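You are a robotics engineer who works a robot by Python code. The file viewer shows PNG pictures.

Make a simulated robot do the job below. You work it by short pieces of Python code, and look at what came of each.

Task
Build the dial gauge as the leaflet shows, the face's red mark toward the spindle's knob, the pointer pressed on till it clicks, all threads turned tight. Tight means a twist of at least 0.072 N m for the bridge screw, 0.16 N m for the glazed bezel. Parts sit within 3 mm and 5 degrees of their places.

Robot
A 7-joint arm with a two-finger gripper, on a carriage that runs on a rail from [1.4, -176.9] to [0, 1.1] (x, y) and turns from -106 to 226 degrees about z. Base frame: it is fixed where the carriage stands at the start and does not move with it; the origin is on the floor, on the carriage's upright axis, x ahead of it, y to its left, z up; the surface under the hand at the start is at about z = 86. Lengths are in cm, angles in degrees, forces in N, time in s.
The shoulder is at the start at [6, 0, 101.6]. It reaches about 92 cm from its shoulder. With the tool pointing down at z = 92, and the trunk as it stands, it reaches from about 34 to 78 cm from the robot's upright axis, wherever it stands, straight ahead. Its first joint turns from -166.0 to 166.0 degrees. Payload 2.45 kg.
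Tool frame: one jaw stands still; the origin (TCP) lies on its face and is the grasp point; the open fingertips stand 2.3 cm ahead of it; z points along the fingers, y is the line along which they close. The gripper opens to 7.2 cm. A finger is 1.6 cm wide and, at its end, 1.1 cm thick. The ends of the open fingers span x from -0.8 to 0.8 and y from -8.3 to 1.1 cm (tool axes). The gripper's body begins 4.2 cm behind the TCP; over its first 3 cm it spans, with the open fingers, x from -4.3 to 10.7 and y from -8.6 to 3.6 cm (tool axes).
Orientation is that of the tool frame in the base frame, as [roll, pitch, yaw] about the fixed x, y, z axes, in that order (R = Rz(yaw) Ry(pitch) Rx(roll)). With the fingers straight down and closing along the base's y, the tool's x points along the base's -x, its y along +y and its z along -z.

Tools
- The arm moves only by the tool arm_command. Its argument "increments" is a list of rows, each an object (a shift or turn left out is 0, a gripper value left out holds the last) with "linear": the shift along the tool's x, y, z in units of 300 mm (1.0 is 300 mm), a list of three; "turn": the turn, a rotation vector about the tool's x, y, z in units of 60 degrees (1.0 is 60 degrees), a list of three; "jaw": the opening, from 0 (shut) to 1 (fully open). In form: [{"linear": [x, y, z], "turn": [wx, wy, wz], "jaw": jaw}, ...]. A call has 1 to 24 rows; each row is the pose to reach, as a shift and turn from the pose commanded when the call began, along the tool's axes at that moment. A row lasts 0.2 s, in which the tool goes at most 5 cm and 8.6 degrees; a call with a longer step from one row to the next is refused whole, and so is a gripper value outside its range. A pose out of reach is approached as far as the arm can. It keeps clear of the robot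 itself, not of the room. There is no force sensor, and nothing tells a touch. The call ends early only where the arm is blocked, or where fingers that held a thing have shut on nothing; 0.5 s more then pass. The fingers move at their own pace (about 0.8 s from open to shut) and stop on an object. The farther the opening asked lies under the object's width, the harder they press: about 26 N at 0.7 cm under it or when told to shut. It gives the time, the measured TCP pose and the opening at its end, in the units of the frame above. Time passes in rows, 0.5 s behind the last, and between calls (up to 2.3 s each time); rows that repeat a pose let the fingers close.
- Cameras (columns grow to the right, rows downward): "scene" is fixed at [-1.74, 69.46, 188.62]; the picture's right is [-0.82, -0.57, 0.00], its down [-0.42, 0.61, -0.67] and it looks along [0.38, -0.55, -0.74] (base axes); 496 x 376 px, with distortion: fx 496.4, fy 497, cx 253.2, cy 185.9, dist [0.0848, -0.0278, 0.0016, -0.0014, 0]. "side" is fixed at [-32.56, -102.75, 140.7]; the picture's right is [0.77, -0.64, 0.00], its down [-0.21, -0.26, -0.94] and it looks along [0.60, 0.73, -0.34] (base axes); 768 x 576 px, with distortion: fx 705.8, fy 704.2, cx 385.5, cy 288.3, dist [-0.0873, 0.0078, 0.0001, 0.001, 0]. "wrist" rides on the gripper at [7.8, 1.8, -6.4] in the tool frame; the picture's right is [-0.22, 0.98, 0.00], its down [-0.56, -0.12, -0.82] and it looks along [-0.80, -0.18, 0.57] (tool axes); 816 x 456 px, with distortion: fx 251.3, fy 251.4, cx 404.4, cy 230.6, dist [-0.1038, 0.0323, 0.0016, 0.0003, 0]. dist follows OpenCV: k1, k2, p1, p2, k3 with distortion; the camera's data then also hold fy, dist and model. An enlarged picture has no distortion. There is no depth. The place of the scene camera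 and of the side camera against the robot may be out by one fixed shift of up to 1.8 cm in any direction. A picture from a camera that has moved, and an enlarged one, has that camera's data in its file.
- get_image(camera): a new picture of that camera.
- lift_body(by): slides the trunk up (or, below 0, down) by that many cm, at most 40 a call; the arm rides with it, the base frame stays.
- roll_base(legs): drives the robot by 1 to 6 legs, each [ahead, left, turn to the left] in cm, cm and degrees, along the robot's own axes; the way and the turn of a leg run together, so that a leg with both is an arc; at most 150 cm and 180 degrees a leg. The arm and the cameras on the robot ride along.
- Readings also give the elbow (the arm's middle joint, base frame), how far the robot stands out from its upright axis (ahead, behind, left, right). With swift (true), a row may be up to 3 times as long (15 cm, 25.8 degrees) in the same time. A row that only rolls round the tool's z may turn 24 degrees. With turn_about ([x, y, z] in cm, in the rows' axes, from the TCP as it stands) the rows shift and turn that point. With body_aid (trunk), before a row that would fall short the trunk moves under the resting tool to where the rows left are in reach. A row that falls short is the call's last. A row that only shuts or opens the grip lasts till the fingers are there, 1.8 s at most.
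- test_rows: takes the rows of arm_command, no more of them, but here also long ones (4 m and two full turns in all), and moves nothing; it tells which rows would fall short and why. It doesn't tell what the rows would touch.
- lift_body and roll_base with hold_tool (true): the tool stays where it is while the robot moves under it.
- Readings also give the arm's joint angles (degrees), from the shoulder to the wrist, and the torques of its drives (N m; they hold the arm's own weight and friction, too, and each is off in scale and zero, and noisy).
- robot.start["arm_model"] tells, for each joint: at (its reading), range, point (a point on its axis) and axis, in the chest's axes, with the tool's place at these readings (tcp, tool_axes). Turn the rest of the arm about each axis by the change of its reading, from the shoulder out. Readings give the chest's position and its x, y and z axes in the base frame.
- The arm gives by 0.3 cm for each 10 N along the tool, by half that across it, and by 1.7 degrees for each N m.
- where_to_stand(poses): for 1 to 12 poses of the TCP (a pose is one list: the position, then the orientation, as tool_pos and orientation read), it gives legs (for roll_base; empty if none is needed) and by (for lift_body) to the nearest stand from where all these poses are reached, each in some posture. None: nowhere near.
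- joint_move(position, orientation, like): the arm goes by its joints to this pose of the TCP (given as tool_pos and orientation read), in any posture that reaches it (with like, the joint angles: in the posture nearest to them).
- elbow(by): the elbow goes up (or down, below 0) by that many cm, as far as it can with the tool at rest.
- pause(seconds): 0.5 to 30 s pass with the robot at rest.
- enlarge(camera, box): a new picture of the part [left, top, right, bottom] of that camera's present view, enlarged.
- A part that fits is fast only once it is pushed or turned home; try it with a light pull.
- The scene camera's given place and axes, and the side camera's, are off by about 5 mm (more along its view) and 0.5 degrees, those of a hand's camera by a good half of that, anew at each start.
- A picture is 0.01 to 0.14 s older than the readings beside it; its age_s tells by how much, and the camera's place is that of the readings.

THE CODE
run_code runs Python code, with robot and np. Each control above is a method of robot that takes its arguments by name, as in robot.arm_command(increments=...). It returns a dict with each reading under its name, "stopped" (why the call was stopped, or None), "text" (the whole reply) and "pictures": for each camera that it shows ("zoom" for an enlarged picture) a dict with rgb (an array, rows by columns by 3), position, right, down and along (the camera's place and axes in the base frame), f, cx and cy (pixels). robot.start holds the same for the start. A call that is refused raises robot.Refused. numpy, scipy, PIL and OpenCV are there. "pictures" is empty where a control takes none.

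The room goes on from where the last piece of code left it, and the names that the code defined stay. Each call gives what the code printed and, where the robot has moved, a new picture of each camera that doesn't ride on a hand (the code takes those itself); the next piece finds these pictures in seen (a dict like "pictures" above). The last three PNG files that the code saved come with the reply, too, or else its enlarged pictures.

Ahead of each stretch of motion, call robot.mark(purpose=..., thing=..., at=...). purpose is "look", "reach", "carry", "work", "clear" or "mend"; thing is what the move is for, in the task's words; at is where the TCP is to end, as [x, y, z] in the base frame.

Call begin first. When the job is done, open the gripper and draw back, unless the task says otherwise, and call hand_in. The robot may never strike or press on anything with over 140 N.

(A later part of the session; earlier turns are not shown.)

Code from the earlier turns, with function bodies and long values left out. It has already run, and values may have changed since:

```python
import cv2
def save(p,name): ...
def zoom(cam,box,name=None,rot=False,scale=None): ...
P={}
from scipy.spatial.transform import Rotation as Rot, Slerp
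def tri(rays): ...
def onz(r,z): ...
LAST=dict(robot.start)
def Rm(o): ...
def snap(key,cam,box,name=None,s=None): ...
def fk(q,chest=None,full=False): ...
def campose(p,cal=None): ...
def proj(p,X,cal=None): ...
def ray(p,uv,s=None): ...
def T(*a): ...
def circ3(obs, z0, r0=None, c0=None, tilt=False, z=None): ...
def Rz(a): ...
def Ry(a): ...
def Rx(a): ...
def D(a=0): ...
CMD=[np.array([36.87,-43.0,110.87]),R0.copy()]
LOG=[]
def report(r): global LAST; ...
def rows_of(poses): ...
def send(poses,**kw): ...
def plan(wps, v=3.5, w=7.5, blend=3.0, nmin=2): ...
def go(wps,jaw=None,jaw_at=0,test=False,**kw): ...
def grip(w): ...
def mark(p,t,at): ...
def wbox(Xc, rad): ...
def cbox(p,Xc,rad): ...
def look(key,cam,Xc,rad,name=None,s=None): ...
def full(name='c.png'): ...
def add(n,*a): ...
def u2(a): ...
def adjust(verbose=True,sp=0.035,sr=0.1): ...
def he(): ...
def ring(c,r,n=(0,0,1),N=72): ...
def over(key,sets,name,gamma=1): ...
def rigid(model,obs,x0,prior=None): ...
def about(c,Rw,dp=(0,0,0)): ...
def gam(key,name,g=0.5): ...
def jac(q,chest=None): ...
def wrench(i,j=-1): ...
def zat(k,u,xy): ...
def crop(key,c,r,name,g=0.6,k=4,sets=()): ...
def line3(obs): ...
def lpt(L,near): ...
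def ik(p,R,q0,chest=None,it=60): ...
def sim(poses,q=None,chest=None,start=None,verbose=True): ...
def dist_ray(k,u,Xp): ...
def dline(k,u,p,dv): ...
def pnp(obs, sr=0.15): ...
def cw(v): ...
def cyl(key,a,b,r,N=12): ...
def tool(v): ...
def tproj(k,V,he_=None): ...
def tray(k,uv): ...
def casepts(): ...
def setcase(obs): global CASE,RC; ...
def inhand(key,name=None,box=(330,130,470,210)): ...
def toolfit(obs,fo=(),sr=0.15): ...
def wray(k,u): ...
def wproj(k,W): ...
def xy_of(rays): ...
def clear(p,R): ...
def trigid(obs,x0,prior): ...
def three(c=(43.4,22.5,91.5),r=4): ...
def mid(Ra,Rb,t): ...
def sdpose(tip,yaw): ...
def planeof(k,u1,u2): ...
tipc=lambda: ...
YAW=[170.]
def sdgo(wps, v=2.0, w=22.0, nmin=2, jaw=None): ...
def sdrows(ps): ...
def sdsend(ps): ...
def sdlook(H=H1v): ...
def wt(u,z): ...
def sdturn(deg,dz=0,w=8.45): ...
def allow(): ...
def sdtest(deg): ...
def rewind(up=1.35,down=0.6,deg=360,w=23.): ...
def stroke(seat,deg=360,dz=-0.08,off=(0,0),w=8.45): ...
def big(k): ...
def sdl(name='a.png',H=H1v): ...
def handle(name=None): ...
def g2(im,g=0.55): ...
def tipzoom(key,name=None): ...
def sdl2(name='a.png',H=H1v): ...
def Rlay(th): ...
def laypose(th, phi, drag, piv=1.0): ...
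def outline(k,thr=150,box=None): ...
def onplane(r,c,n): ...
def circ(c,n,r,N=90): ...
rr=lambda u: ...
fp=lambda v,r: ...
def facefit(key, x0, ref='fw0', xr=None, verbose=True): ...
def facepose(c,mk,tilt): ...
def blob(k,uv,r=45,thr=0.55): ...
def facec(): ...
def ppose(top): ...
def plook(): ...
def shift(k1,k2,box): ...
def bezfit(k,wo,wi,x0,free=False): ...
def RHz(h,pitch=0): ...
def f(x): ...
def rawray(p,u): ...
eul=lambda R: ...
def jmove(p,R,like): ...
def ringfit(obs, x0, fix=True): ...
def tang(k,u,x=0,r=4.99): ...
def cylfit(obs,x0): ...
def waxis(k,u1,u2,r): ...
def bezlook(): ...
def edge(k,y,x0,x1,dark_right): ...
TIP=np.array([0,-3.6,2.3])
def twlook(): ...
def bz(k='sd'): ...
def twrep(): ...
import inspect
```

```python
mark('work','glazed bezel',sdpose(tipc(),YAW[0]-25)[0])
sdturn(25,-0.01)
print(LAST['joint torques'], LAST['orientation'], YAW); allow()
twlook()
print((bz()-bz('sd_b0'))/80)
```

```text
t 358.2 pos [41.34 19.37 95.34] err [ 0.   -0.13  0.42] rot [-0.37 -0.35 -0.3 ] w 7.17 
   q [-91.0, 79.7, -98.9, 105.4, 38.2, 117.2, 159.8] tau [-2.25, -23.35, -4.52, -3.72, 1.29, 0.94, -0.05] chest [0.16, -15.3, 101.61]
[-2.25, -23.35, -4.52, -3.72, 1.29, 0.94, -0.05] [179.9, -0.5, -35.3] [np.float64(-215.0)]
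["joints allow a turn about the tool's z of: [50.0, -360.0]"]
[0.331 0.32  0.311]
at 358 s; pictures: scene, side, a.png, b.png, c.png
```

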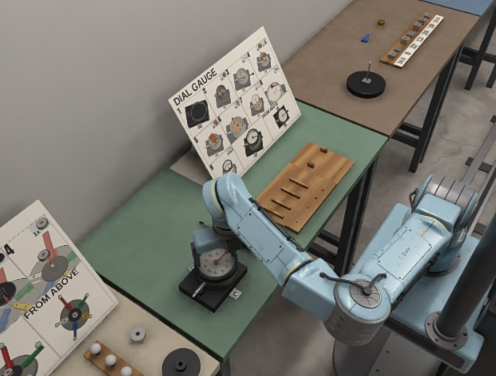

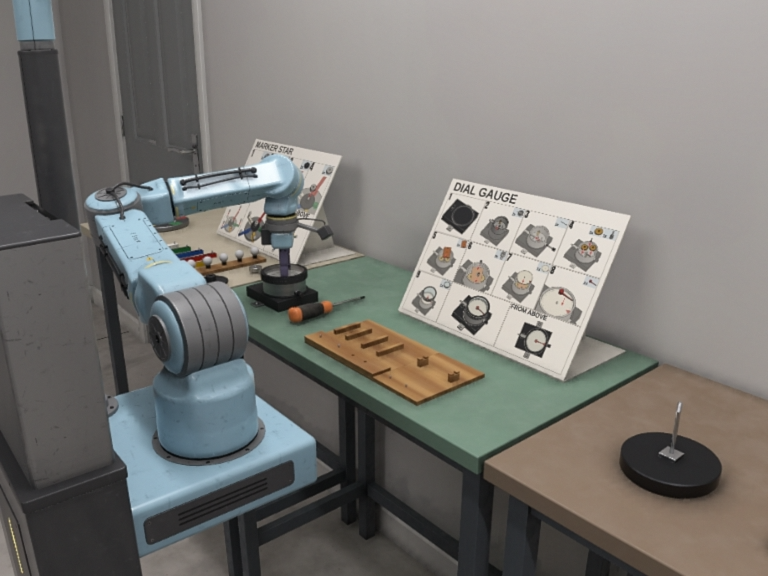

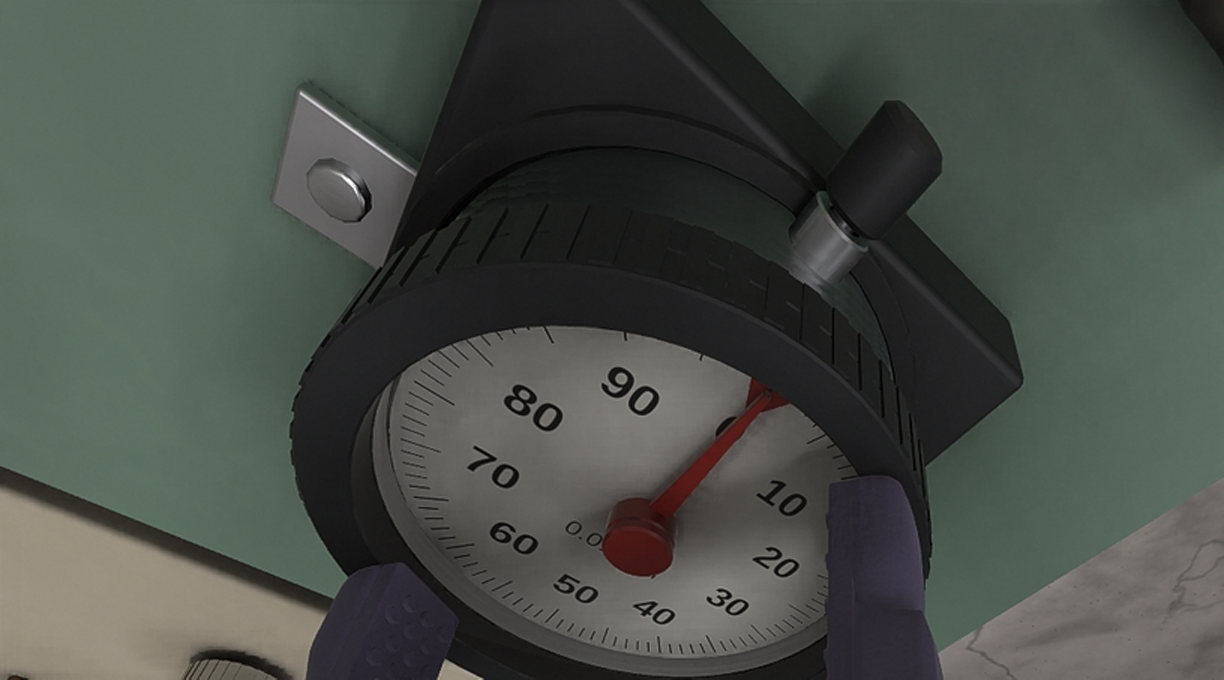

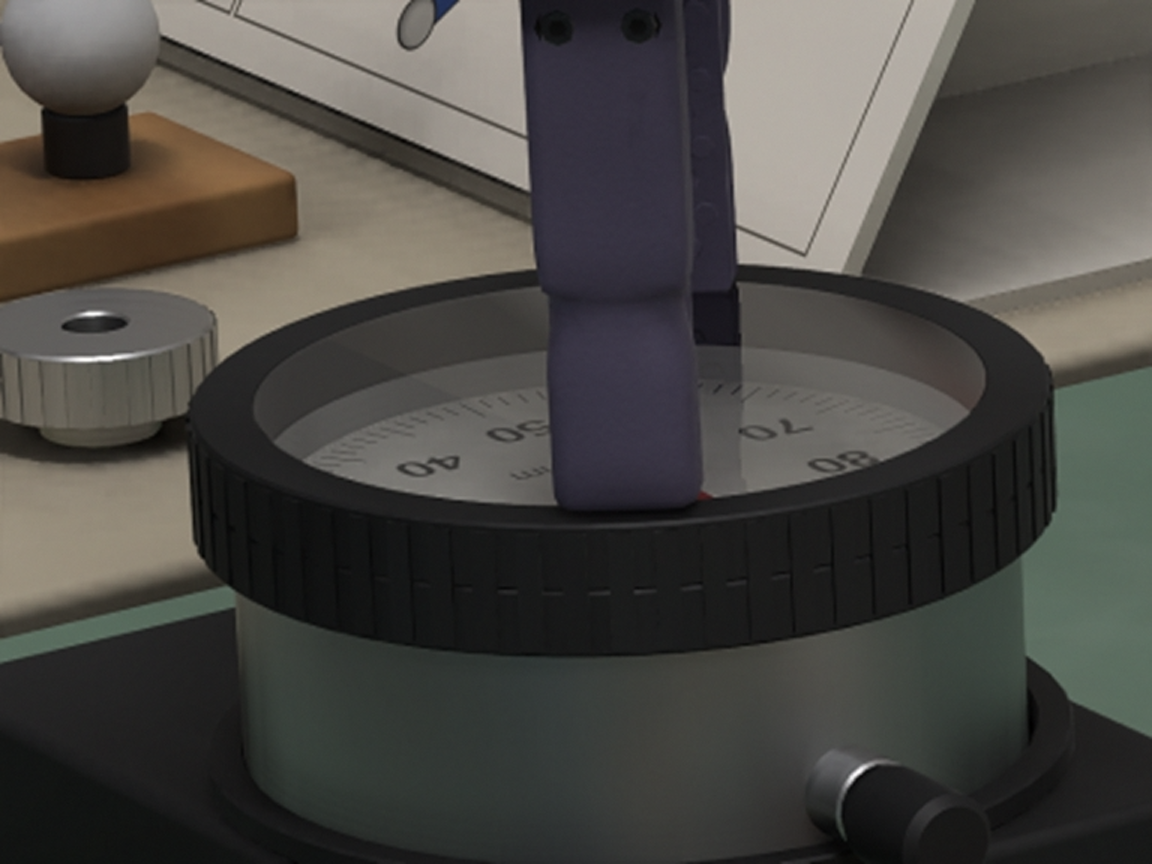

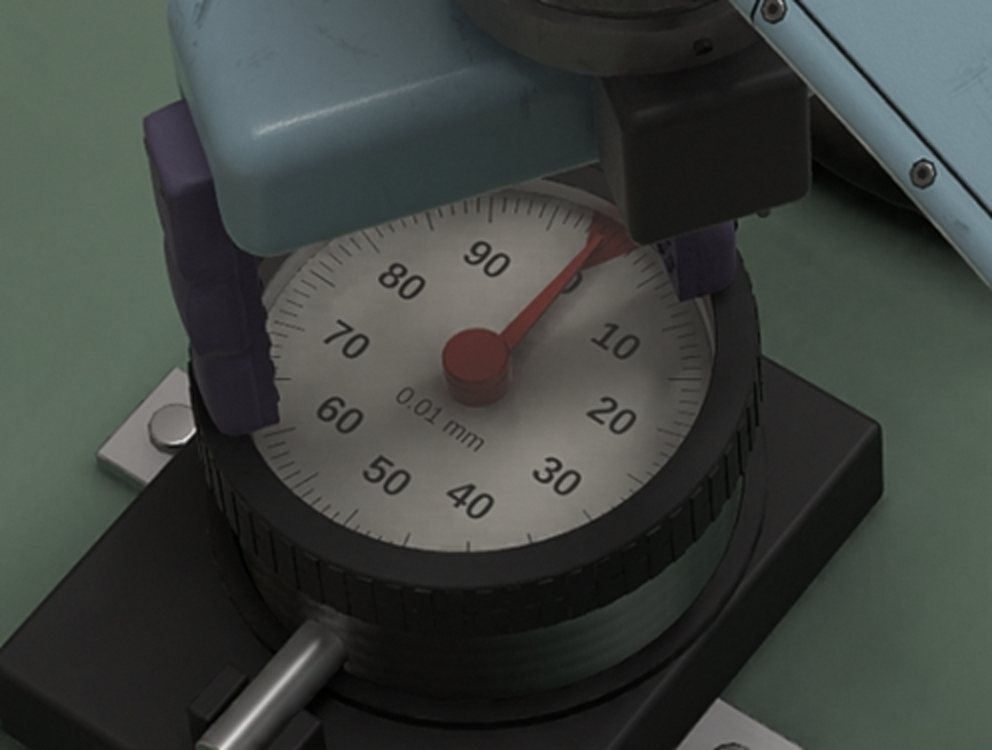

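```python
am=robot.start['arm_model']
def fkall(q):
    pts=np.array(am['point'],float);ax=np.array(am['axis'],float);ax/=np.linalg.norm(ax,axis=1)[:,None]
    tcp=np.array(am['tcp'],float);Rs=[];Rc=np.eye(3)
    for i in range(7):
        Ri=Rot.from_rotvec(ax[i]*np.radians(q[i]-am['at'][i])).as_matrix()
        for j in range(i+1,7):
            pts[j]=pts[i]+Ri@(pts[j]-pts[i]);ax[j]=Ri@ax[j]
        tcp=pts[i]+Ri@(tcp-pts[i]);Rc=Ri@Rc;Rs.append(Rc.copy())
    return pts,ax,tcp,Rs
Q=np.array([l[2]['joint angles'] for l in LOG]);TAU=np.array([l[2]['joint torques'] for l in LOG]);TT=np.array([l[2]['clock'] for l in LOG])
ERR=np.array([np.array(l[2]['tool_pos'])-l[0] for l in LOG])
def reg(q,i):
    pts,ax,tcp,Rs=fkall(q);g=np.array([0,0,1.])
    row=np.zeros(21)
    for k in range(i,7):
        for c in range(3): row[3*k+c]=ax[i]@np.cross(Rs[k][:,c],g)
    return row
REG=np.array([[reg(q,i) for i in range(7)] for q in Q])
free=(np.abs(ERR).max(1)<0.17)
print(free.sum())
sc=np.ones(7);sig=np.array([.5,.5,.3,.3,.08,.08,.05]);w=free.astype(float)
for it in range(15):
    A=np.concatenate([REG*sc[None,:,None],np.tile(np.eye(7)[None],(len(Q),1,1))],2)
    W=(w[:,None]/sig[None])
    th=np.linalg.lstsq(np.vstack([(A*W[...,None]).reshape(-1,28),1e-3*np.eye(28)]),np.r_[(TAU*W).ravel(),np.zeros(28)],rcond=None)[0]
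    G=REG@th[:21]
    for i in range(1,6):
        sc[i]=((w*G[:,i]*(TAU[:,i]-th[21+i])).sum()/sig[i]**2+1/0.05**2)/((w*G[:,i]**2).sum()/sig[i]**2+1/0.05**2)
    RES=TAU-G*sc-th[21:]
    sig=1.48*np.median(np.abs(RES[w>0.5]),0)
    w=free*(np.sqrt(((RES/sig)**2).mean(1))<2.0)*1.
print('sig',sig.round(3),'sc',sc.round(3),'off',th[21:].round(2),w.sum())
def wr(l):
    q=l[2]['joint angles'];pts,ax,tcp,Rs=fkall(q)
    res=np.array(l[2]['joint torques'])-np.array([reg(q,i) for i in range(7)])@th[:21]*sc-th[21:]
    c=tcp+l[1]@TIP
    J=np.c_[np.cross(ax,(c-pts)/100),ax]
    x=np.linalg.lstsq(J/sig[:,None],res/sig,rcond=None)[0]
    sd=np.sqrt(np.diag(np.linalg.inv((J/sig[:,None]).T@(J/sig[:,None]))))
    return x,sd
for l in LOG[-16:]:
    x,sd=wr(l);print(l[2]['clock'],'yaw',l[2]['orientation'][2],'F,M by tool',x.round(2),'F tool axes',(l[1].T@x[:3]).round(1),'M tool',(l[1].T@x[3:]).round(2))
print(sd.round(2))
```

```text
100
sig [0.359 0.72  0.357 0.535 0.108 0.081 0.041] sc [1.    0.997 0.874 1.054 1.095 0.893 1.   ] off [-0.1  -2.47  1.05 -0.12  0.06  0.01 -0.07] 94.0
318.1 yaw -90.0 F,M by tool [-1.12  1.37 -0.16  0.08 -0.38 -0.54] F tool axes [-1.4  0.2 -1.1] M tool [0.38 0.54 0.08]
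318.9 yaw -90.0 F,M by tool [ 1.32  2.48 -3.74  0.08 -0.1  -0.16] F tool axes [-2.5  3.7  1.3] M tool [0.1  0.16 0.08]
320.2 yaw -89.9 F,M by tool [-1.35 -1.58  0.57  0.04 -0.2   0.05] F tool axes [ 1.6 -0.6 -1.3] M tool [ 0.2  -0.05  0.04]
321.9 yaw -90.1 F,M by tool [ 0.33 -0.42 -1.12  0.07 -0.18  0.22] F tool axes [0.4 0.9 0.8] M tool [ 0.18 -0.23 -0.03]
328.2 yaw 5.2 F,M by tool [-1.71 -0.71  0.85 -0.16 -0.28 -0.01] F tool axes [-1.8  0.6 -0.9] M tool [-0.18  0.26  0.01]
329.5 yaw 5.1 F,M by tool [-0.72 -0.05 -0.69  0.19 -0.18 -0.03] F tool axes [-0.7 -0.   0.7] M tool [0.17 0.2  0.03]
330.3 yaw 5.1 F,M by tool [ -1.87  -2.1  -12.14   1.08  -0.18   0.03] F tool axes [-2.   1.9 12.1] M tool [ 1.06  0.28 -0.03]
333.1 yaw -85.0 F,M by tool [  1.42   3.63 -11.65  -0.21  -0.43  -0.11] F tool axes [-3.5 -1.7 11.6] M tool [0.41 0.25 0.11]
336.8 yaw 140.3 F,M by tool [ -2.34  -3.26 -10.28   0.54  -0.65   0.01] F tool axes [-0.3 -4.  10.3] M tool [-0.83 -0.15 -0.01]
340.6 yaw 5.0 F,M by tool [-2.07 -2.7  -9.46  0.78 -0.26 -0.1 ] F tool axes [-2.3  2.5  9.5] M tool [0.75 0.33 0.1 ]
345.2 yaw 5.2 F,M by tool [-1.79 -1.47  0.05  0.26 -0.42 -0.12] F tool axes [-1.9  1.3 -0. ] M tool [0.22 0.44 0.12]
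350.3 yaw -165.8 F,M by tool [  1.74   0.84 -10.31  -0.68   0.15  -0.18] F tool axes [-1.9  0.4 10.3] M tool [0.62 0.32 0.18]
353.9 yaw 65.1 F,M by tool [ -0.8   -3.56 -10.07   0.35  -0.01  -0.14] F tool axes [-3.6  0.8 10.1] M tool [0.14 0.32 0.14]
355.8 yaw 15.3 F,M by tool [ -5.75  -4.78 -10.32   0.74  -0.44  -0.31] F tool axes [-6.8  3.1 10.3] M tool [0.6  0.61 0.31]
357.0 yaw -9.9 F,M by tool [ -4.83   1.39 -10.56   0.37  -0.09  -0.28] F tool axes [-5.  -0.5 10.6] M tool [0.39 0.02 0.28]
358.2 yaw -35.3 F,M by tool [ 0.43  6.74 -7.49 -0.01  0.1  -0.15] F tool axes [-3.5 -5.8  7.5] M tool [-0.07 -0.07  0.15]
[1.68 1.42 1.06 0.31 0.39 0.05]
at 358 s; pictures: none, as the robot has not moved
```

```python
for k in ('w2','sd','sc'): P[k+'_t0']=P[k]
t0=tipc().copy();y0=YAW[0]
def tpose(fp,a,tilt=0.8,dz=0.2):
    p,R=sdpose(t0,y0-a)
    return (p+[0,0,-dz*fp],R@Rot.from_rotvec([-np.radians(tilt*fp),0,0]).as_matrix())
ps=[tpose(0.6,0.3),tpose(1,1.5),tpose(1,4.2),tpose(1,7.4),tpose(1,9.6)]
mark('work','glazed bezel',ps[-1][0])
send(ps);YAW[0]=y0-9.6
x,sd=wr(LOG[-1]);print('F tool',(CMD[1].T@x[:3]).round(1),'M tool',(CMD[1].T@x[3:]).round(2));allow()
twlook()
from PIL import Image
def enh(im): return np.clip((im.astype(float)-10)*4,0,255).astype(np.uint8)
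Image.fromarray(np.vstack([enh(big('sd_t0')[440:700,170:1090]),enh(big('sd')[440:700,170:1090]),enh(big('w2_t0')[170:400,170:1090]),enh(big('w2')[170:400,170:1090])])).save('d.png')
```

```text
t 359.6 pos [40.94 19.81 95.34] err [ 0.07 -0.07  0.62] rot [ 0.5  -0.63  0.9 ] w 7.17 
   q [-90.8, 84.5, -103.6, 105.4, 35.8, 126.8, 162.4] tau [-0.57, -20.17, -1.9, -1.47, 0.02, 0.56, 0.15] chest [0.11, -15.17, 101.46]
F tool [-1.6 -2.8 14.3] M tool [-0.51 -0.3   0.28]
["joints allow a turn about the tool's z of: [40.0, -360.0]"]
at 360 s; pictures: scene, side, b.png, c.png, d.png
```

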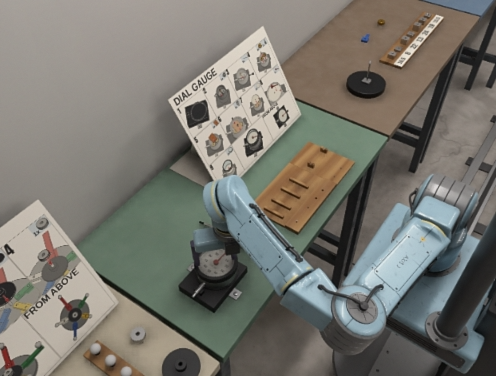

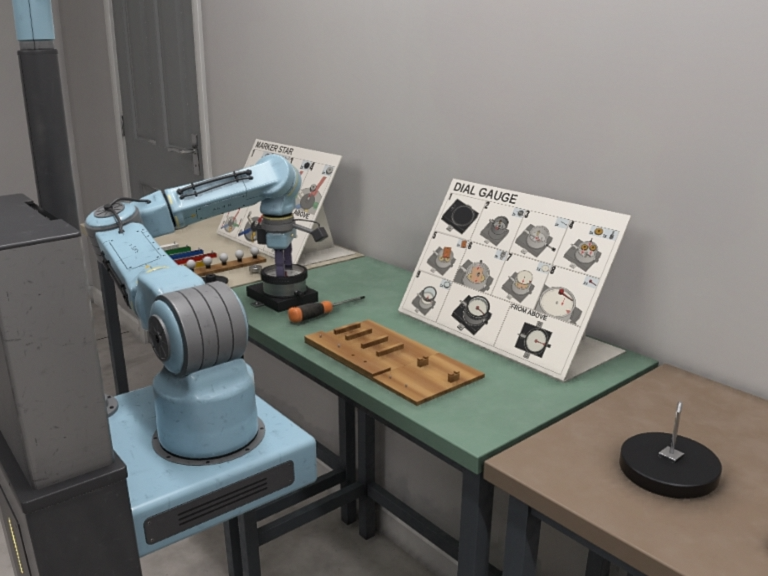

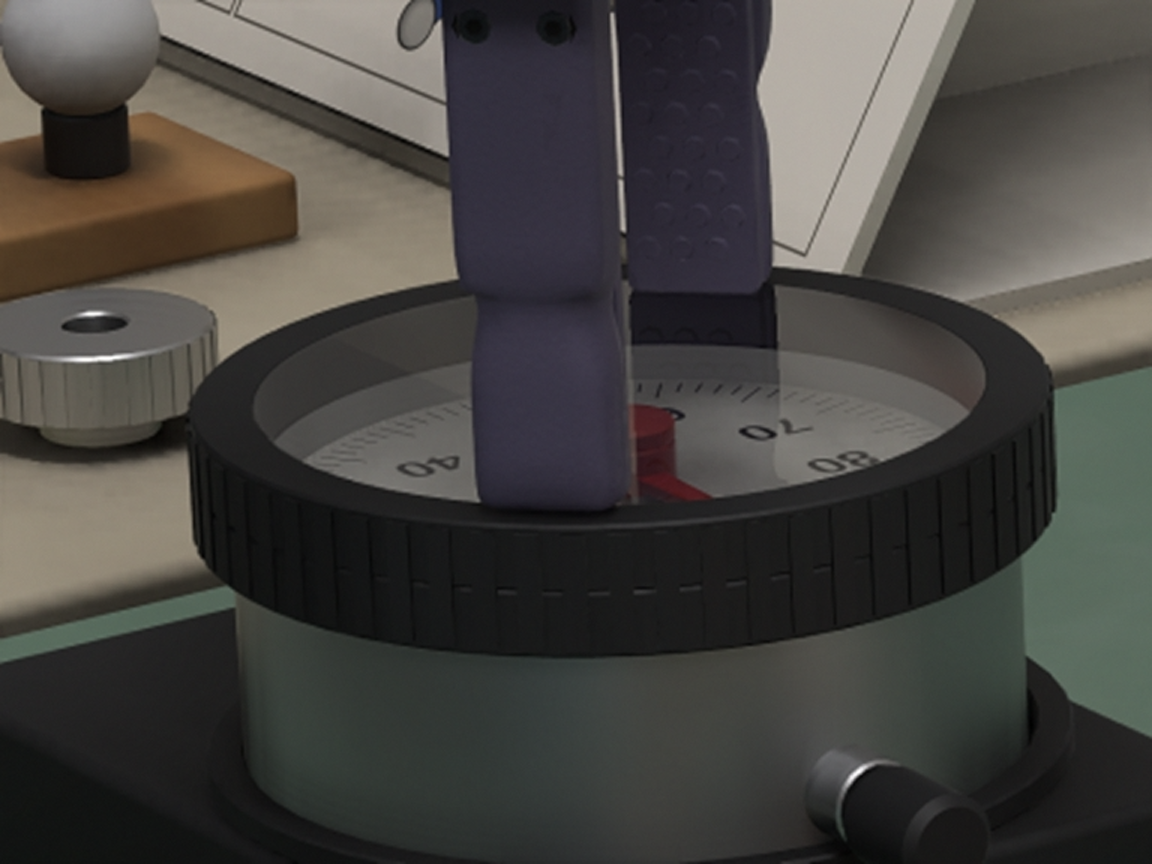

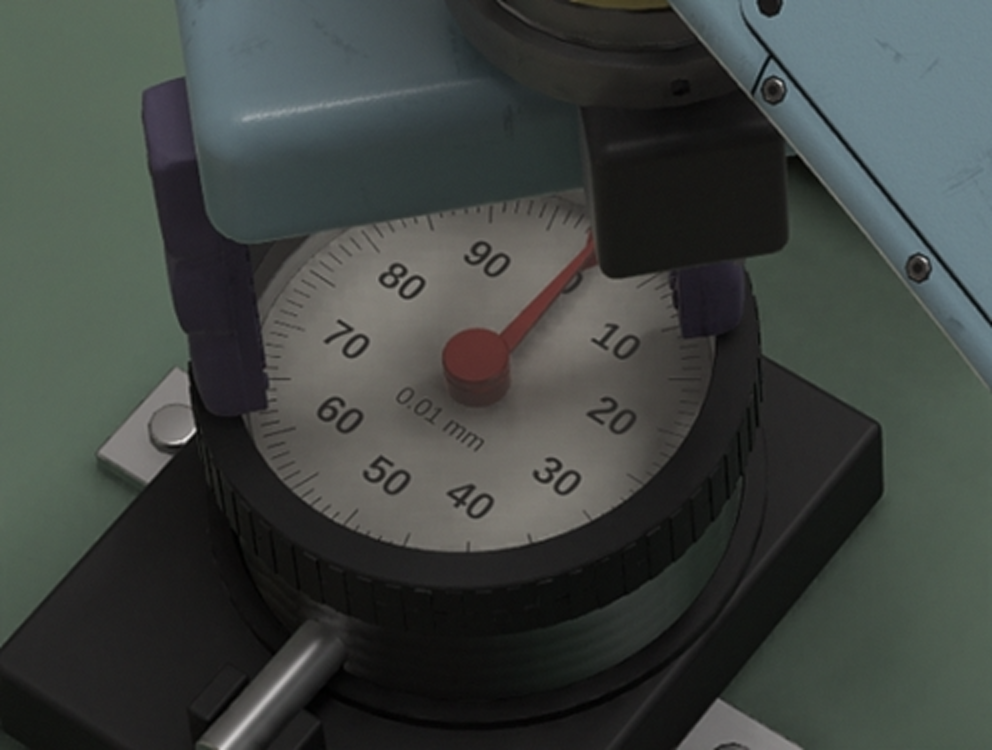

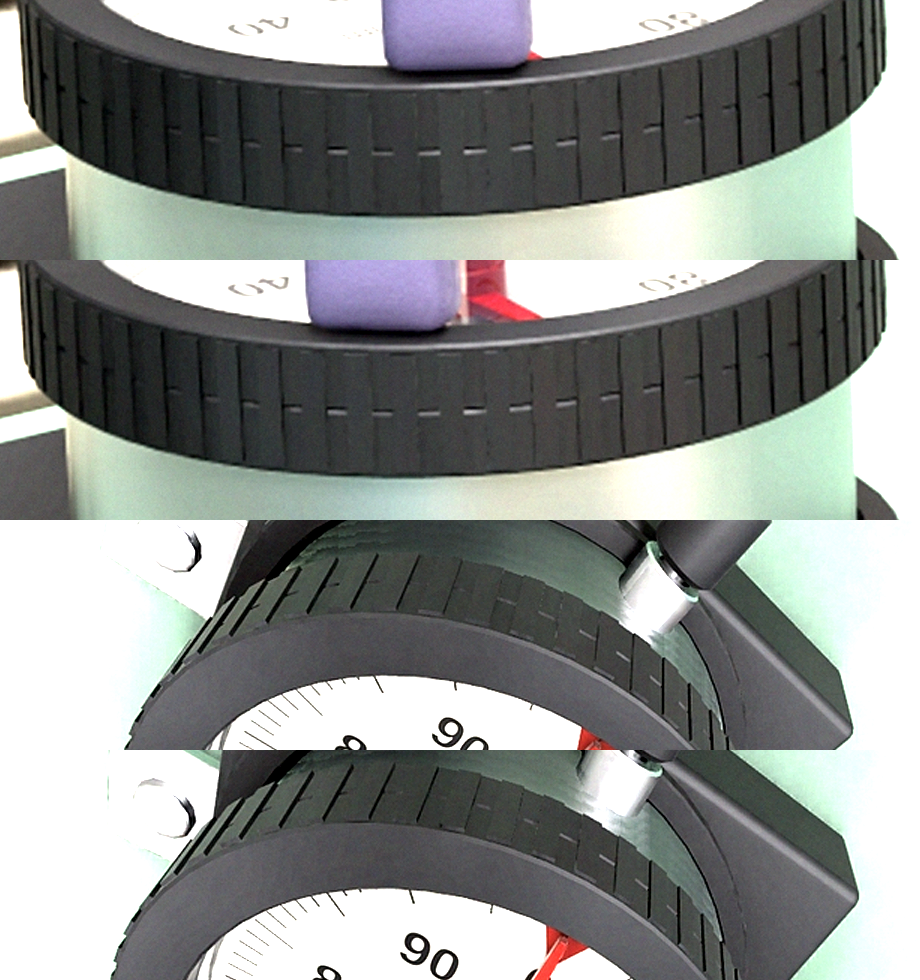

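```python
r=robot.get_image(camera='wrist');print(list(r.keys()))
ts=[]
for i in range(12):
    r=robot.get_image(camera='scene')
    if 'joint torques' in r: ts.append(r['joint torques'])
ts=np.array(ts);print(ts, r.get('clock'))
if len(ts):
    l=(LOG[-1][0],LOG[-1][1],{**LOG[-1][2],'joint torques':ts.mean(0)})
    x,sd=wr(l);print('F tool',(CMD[1].T@x[:3]).round(1),'M tool',(CMD[1].T@x[3:]).round(2),sd.round(2))
a=big('sd_t0')[540:640,260:1000].astype(np.float32).mean(2);b=big('sd')[540:640,260:1000].astype(np.float32).mean(2)
a=np.minimum(a,50);b=np.minimum(b,50)
hp=lambda z:z-cv2.GaussianBlur(z,(0,0),5)
print(cv2.phaseCorrelate(hp(a),hp(b)))
print([(l[2]['clock'],l[2]['joint torques'][6]) for l in LOG[-40:]])
```

```text
['stopped', 'text', 'taken', 'pictures']
[] None
((-0.08903670586801127, 0.2640886324692744), 0.9138968290201823)
[(281.4, -0.07), (282.3, -0.08), (283.1, -0.13), (286.8, -0.12), (287.4, -0.05), (288.7, -0.02), (289.2, -0.13), (290.2, -0.12), (290.7, -0.08), (291.5, -0.01), (292.1, -0.15), (296.5, -0.11), (297.5, -0.16), (298.1, -0.09), (300.6, -0.07), (302.1, -0.06), (306.7, -0.09), (308.4, -0.19), (309.2, -0.15), (310.1, -0.14), (311.1, -0.08), (316.4, -0.16), (317.1, -0.11), (318.1, -0.08), (318.9, -0.12), (320.2, -0.01), (321.9, -0.12), (328.2, -0.12), (329.5, -0.06), (330.3, -0.17), (333.1, -0.09), (336.8, -0.09), (340.6, -0.05), (345.2, -0.02), (350.3, 0.04), (353.9, -0.06), (355.8, -0.01), (357.0, 0.03), (358.2, -0.05), (359.6, 0.15)]
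at 360 s; pictures: none, as the robot has not moved
```

```python
for k in ('w2','sd','sc'): P[k+'_t1']=P[k]
def tp2(dz,tilt,a):
    p,R=sdpose(t0,y0-a)
    return (p+[0,0,-dz],R@Rot.from_rotvec([-np.radians(tilt),0,0]).as_matrix())
ps=[tp2(0.33,0.9,9.9),tp2(0.42,1.0,11.0),tp2(0.42,1.0,12.8),tp2(0.42,1.0,13.8)]
mark('work','glazed bezel',ps[-1][0])
send(ps);YAW[0]=y0-13.8
x,sd=wr(LOG[-1]);print('F tool',(CMD[1].T@x[:3]).round(1),'M tool',(CMD[1].T@x[3:]).round(2));allow()
twlook()
a=np.minimum(big('sd_t1')[540:640,260:1000].astype(np.float32).mean(2),50);b=np.minimum(big('sd')[540:640,260:1000].astype(np.float32).mean(2),50)
print('knurl shift px',cv2.phaseCorrelate(hp(a),hp(b)))
a=big('sd_t1')[740:860,790:1000].astype(np.float32).mean(2);b=big('sd')[740:860,790:1000].astype(np.float32).mean(2)
print('knob shift px',cv2.phaseCorrelate(hp(a),hp(b)))
```

```text
t 360.7 pos [40.7  20.07 95.32] err [ 0.01 -0.    0.82] rot [ 0.45 -0.81  0.7 ] w 7.23 
   q [-90.3, 86.8, -106.4, 105.2, 33.7, 132.5, 162.8] tau [-0.71, -19.21, -1.46, -1.21, 0.1, 0.61, 0.41] chest [0.13, -15.12, 101.42]
F tool [-2.7 -3.2 16.7] M tool [-0.19  0.11  0.58]
["joints allow a turn about the tool's z of: [30.0, -360.0]"]
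knurl shift px ((0.008673445121303303, -0.04974620348354364), 1.047708529256185)
knob shift px ((0.030543442042301194, -0.0037892553468878987), 1.2073400209715337)
at 361 s; pictures: scene, side, a.png, b.png, c.png
```

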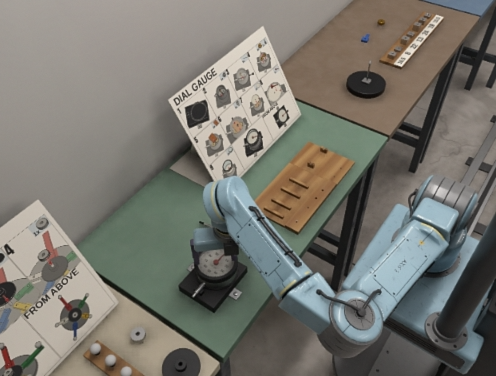

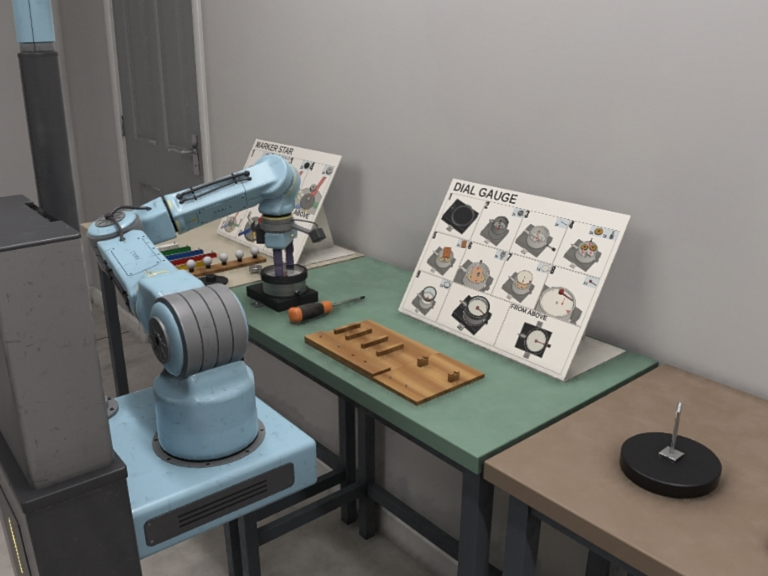

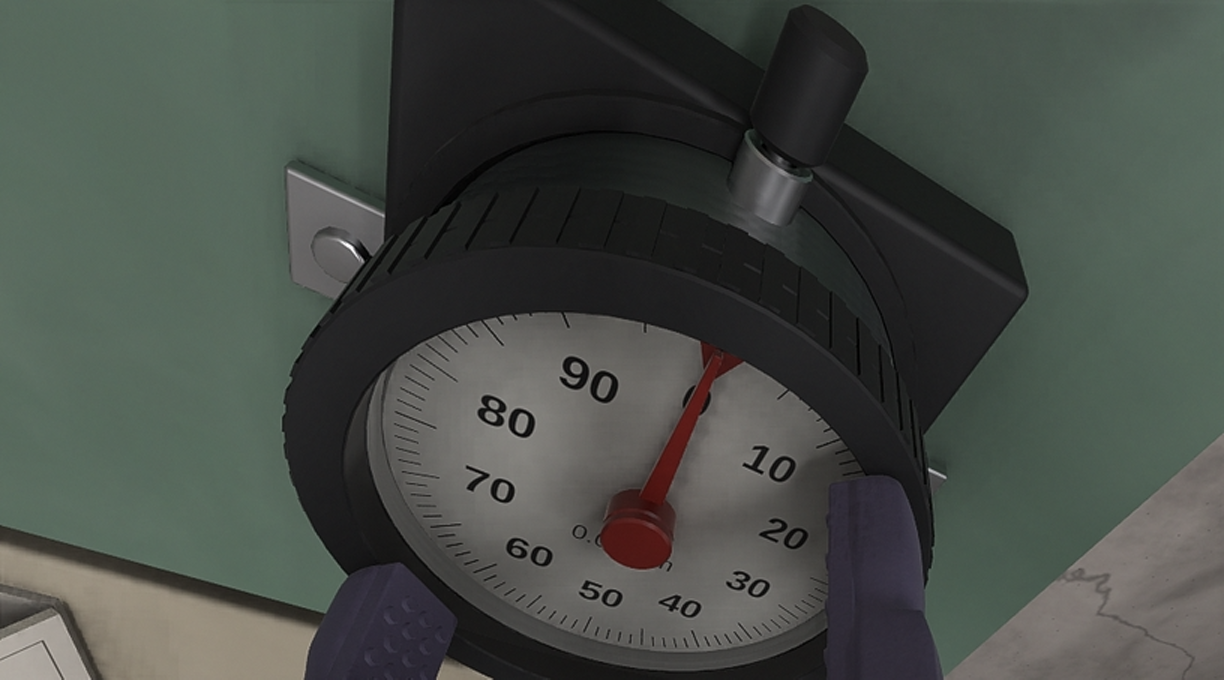

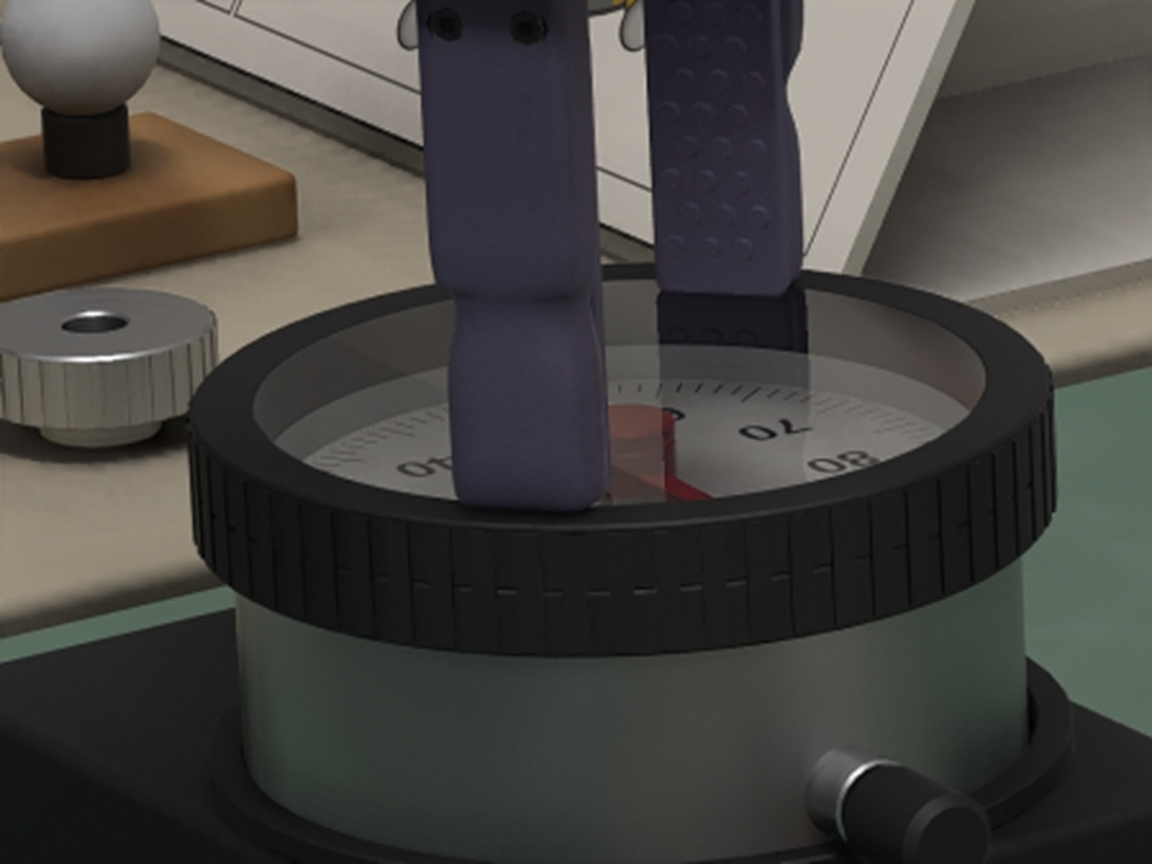

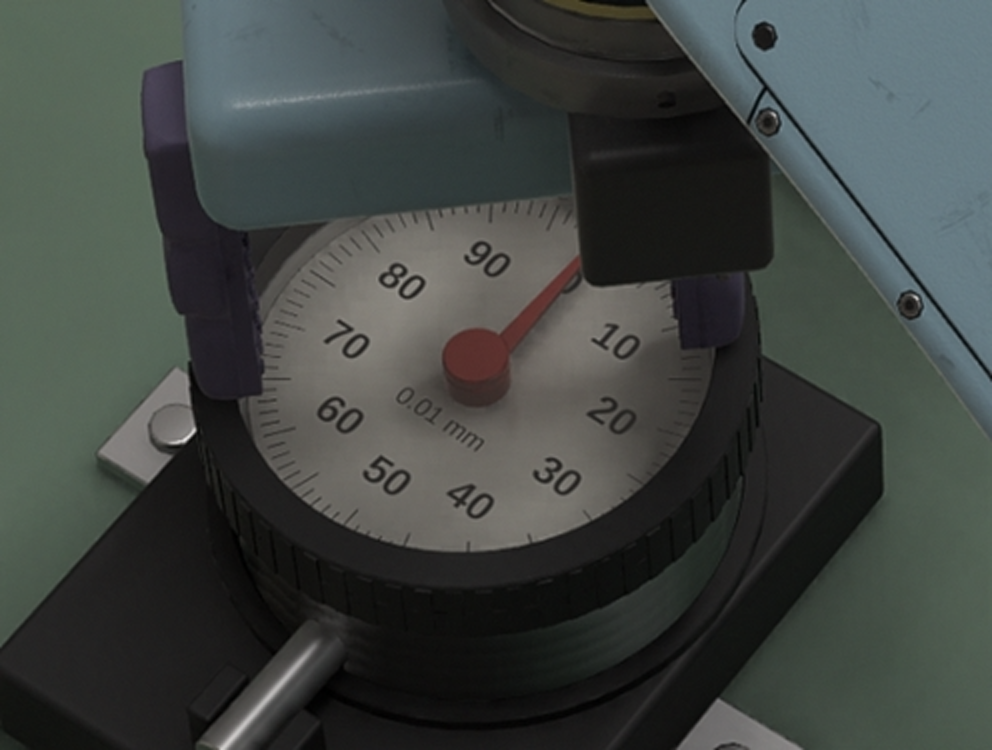

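```python
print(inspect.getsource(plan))
p0=CMD[0].copy();R0=CMD[1].copy();R1=D(YAW[0])
Rh=R1@Rot.from_rotvec([-np.radians(0.5),0,0]).as_matrix()
ps=[(p0+[0,0,0.45],Rh),(p0+[0,0,1.3],R1),(p0+[0,0,3.0],R1),(p0+[-0.1,-0.2,5.8],R1),(p0+[-0.4,-0.9,9.0],R1),(p0+[-0.9,-2.2,12.0],R1),(p0+[-1.5,-3.8,14.5],R1),(p0+[-2.1,-5.3,16.2],R1),(p0+[-2.4,-6.1,17.0],R1)]
print(robot.test_rows(increments=rows_of(ps))['text'])
mark('clear','glazed bezel',ps[-1][0])
send(ps)
look('sd','side',(42.8,22.5,90.5),10,'b.png');look('sc','scene',(42.8,22.5,91.5),11,'c.png')
try: look('w3','wrist',(43.4,22.5,91),11,'a.png')
except Exception as e: print(e)
```

```text
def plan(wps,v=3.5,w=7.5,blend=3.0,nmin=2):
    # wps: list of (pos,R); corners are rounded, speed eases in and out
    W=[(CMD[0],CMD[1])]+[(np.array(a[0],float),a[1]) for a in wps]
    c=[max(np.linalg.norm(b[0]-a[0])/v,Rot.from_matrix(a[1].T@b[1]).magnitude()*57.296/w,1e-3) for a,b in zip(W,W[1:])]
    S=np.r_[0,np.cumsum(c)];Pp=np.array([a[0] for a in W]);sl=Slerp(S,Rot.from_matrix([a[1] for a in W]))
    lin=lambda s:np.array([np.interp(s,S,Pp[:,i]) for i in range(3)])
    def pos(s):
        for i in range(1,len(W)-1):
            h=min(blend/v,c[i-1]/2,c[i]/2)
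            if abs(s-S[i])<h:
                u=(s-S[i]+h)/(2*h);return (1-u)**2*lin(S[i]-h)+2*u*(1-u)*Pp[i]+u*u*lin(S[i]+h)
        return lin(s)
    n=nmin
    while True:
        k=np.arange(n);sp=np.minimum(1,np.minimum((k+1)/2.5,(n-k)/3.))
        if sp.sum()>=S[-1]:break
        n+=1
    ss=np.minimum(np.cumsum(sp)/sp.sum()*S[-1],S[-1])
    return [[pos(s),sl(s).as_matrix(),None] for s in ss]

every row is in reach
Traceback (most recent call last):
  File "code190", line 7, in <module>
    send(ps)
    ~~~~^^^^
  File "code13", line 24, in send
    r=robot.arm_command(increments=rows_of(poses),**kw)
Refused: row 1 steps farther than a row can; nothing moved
at 361 s; pictures: scene, side
```

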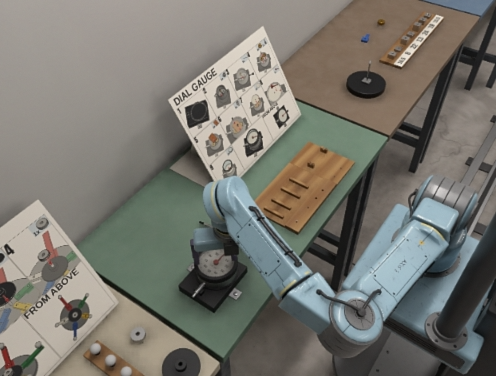

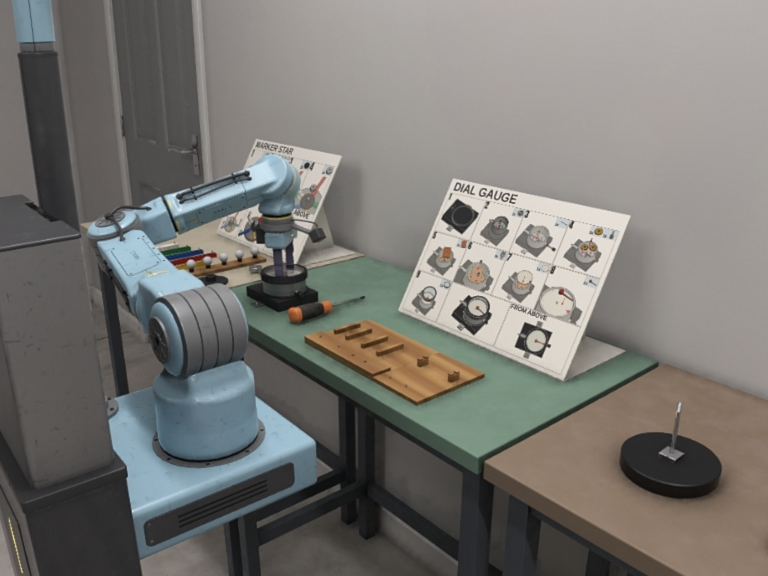

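```python
print(YAW,CMD,R1, rows_of(ps[:1]))
```

```text
[np.float64(-228.8)] [array([40.692, 20.073, 94.497]), array([[ 0.659, -0.752, -0.013],
       [-0.752, -0.659, -0.011],
       [ 0.   ,  0.017, -1.   ]])] [[ 0.132  0.991  0.017]
 [ 0.991 -0.132 -0.002]
 [ 0.     0.017 -1.   ]] [{'linear': [0.0, 0.0002617860965592543, -0.014997715427345964], 'turn': [-0.004328044101866339, 0.04770196841237385, -2.1861502620848507]}]
at 361 s; pictures: none, as the robot has not moved
```

```python
R0=np.diag([-1.,1.,-1.])
R1=D(YAW[0])
ang=np.degrees(Rot.from_matrix(CMD[1].T@R1).magnitude());print(ang);assert ang<1.2
Rh=R1@Rot.from_rotvec([-np.radians(0.5),0,0]).as_matrix()
ps=[(ps[0][0],Rh)]+[(p_[0],R1) for p_ in ps[1:]]
tt=robot.test_rows(increments=rows_of(ps))['text'];print(tt);assert 'every row' in tt
mark('clear','glazed bezel',ps[-1][0])
send(ps)
look('sd','side',(42.8,22.5,90.5),10,'b.png');look('sc','scene',(42.8,22.5,91.5),11,'c.png')
try: look('w3','wrist',(43.4,22.5,91),11,'a.png')
except Exception as e: print(e)
```

```text
0.9999999999999998
every row is in reach
t 362.9 pos [ 38.27  14.04 111.54] err [-0.02  0.07  0.04] rot [ 0.07 -0.08  0.  ] w 7.23 
   q [-92.2, 67.0, -114.2, 103.6, 11.0, 134.2, 158.1] tau [-0.01, -23.56, -6.81, -5.05, 0.24, 0.06, -0.08] chest [0.22, -15.14, 101.61]
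at 363 s; pictures: scene, side, b.png, c.png, a.png
```

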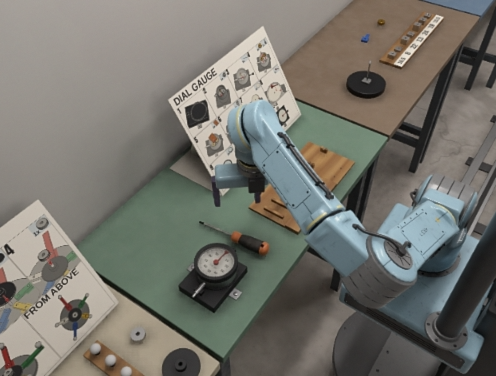

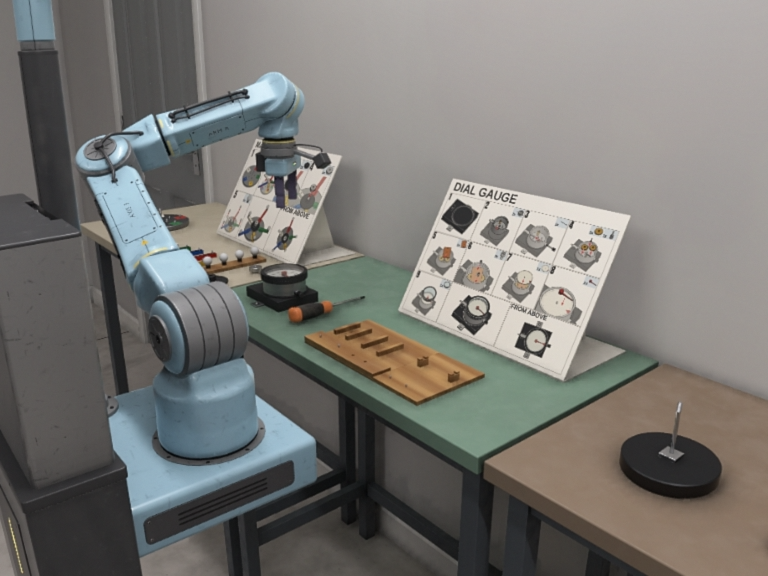

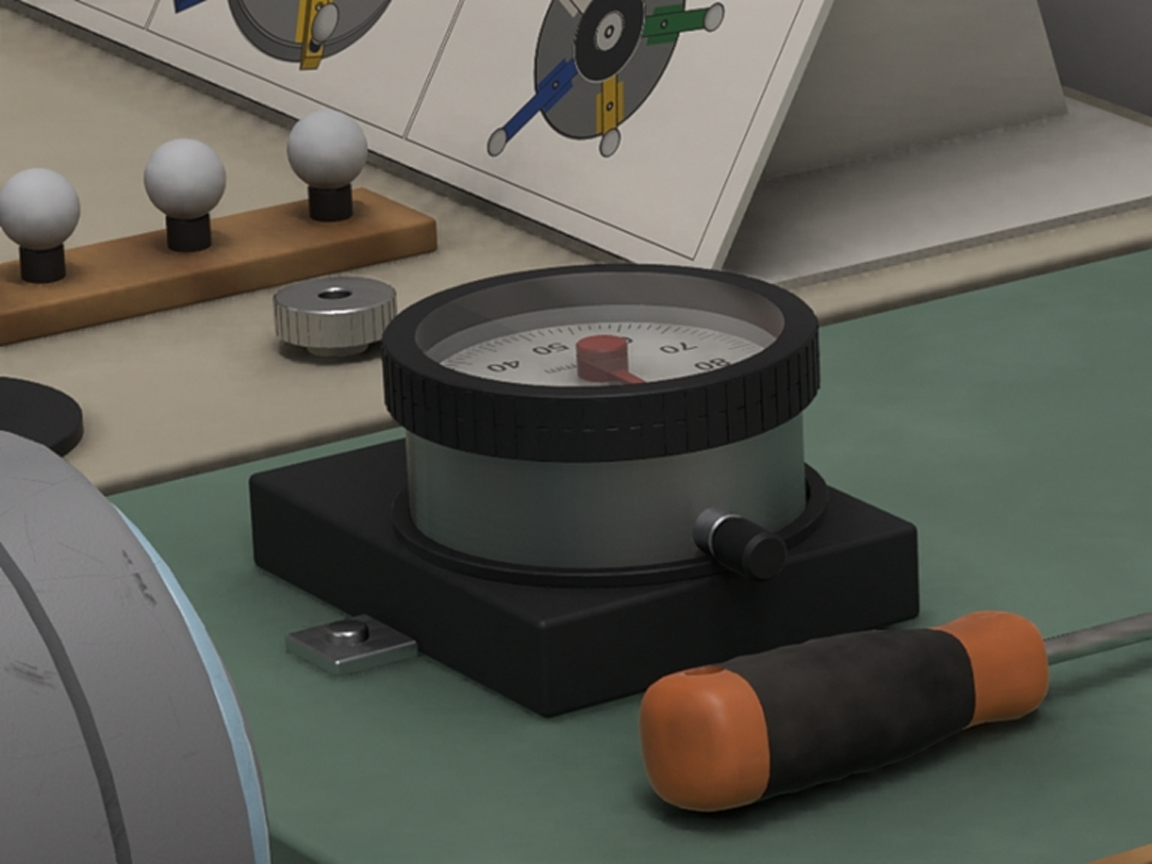

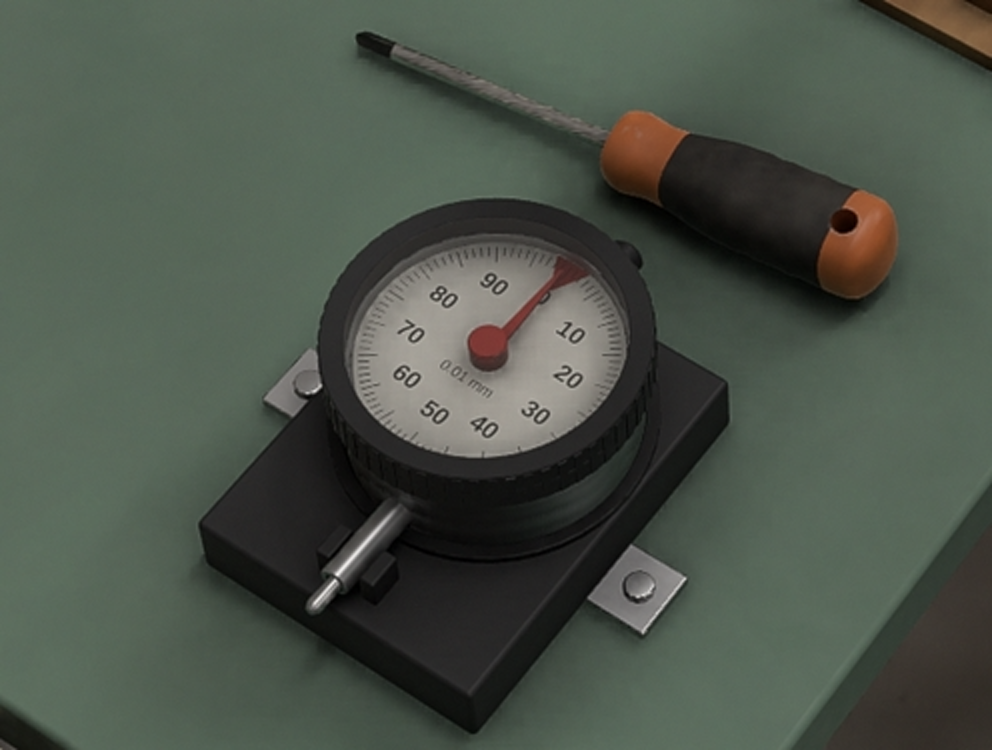

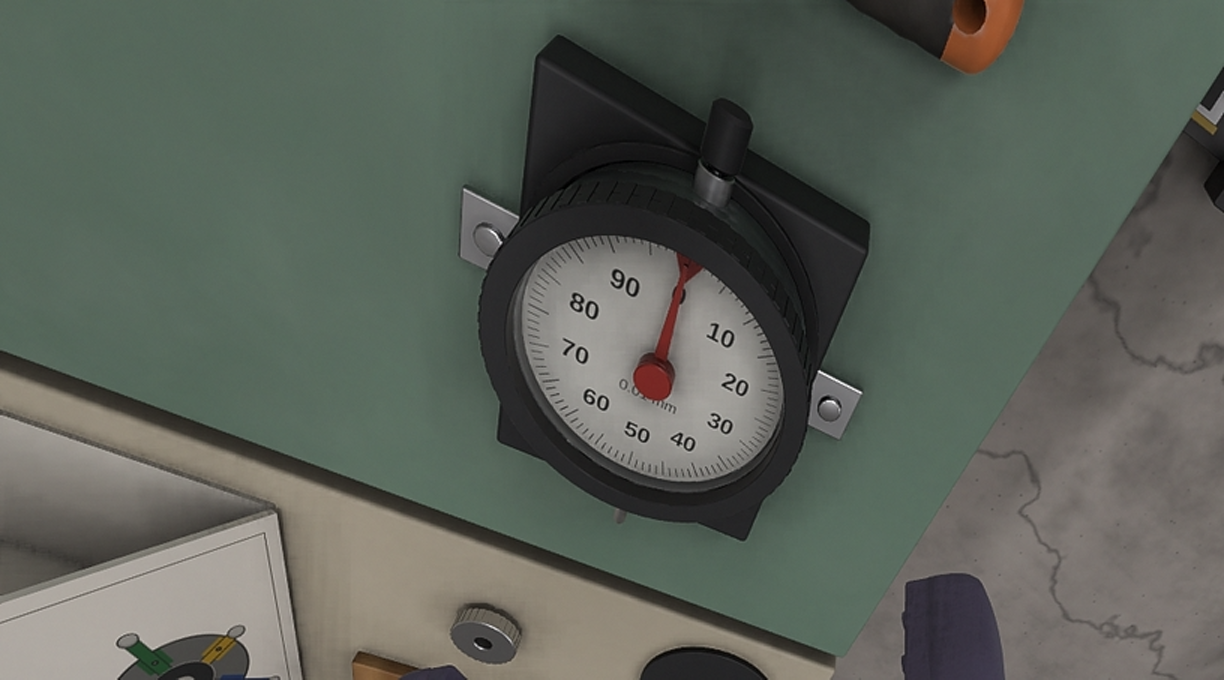

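```python
def dirn(k,a,b,za,zb=None):
    A_=onz(k,*a,za) if onz.__code__.co_argcount>=4 else onz(k,a,za)
    B_=onz(k,*b,zb or za) if onz.__code__.co_argcount>=4 else onz(k,b,zb or za)
    d=B_-A_;return round(float(np.degrees(np.arctan2(d[1],d[0]))),1)
try:
    print('base edge',dirn('sc',(473,695),(727,382),88.4))
    print('stem/knob',dirn('sc',(311,609),(627,256),89.5))
    print('face 60->90',dirn('sc',(406,376),(494,284),91.5),'40->10',dirn('sc',(484,428),(570,332),91.5))
    print('wrist: face 60->90',dirn('w3',(595,401),(625,284),91.5),'40->10',dirn('w3',(683,441),(720,335),91.5),'stem/knob',dirn('w3',(619,521),(733,104),89.5),'pointer',dirn('w3',(663,355),(686,262),92.0))
except Exception as e: print('err',e)
s0=robot.start['pictures'];
im=[np.hstack([s0['scene']['rgb'],seen['scene']['rgb']]),np.hstack([s0['side']['rgb'],seen['side']['rgb']])]
im[0]=cv2.resize(im[0],(im[1].shape[1],int(im[0].shape[0]*im[1].shape[1]/im[0].shape[1])))
Image.fromarray(np.vstack(im).astype(np.uint8)).save('a.png')
snap('lf','side','b.png') if False else snap('lf','side',(400,255,600,385),'b.png');
look('tr','side',(44,-16,87),18,'c.png');
```

```text
err onz() takes 2 positional arguments but 3 were given
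at 363 s; pictures: a.png, b.png, c.png
```

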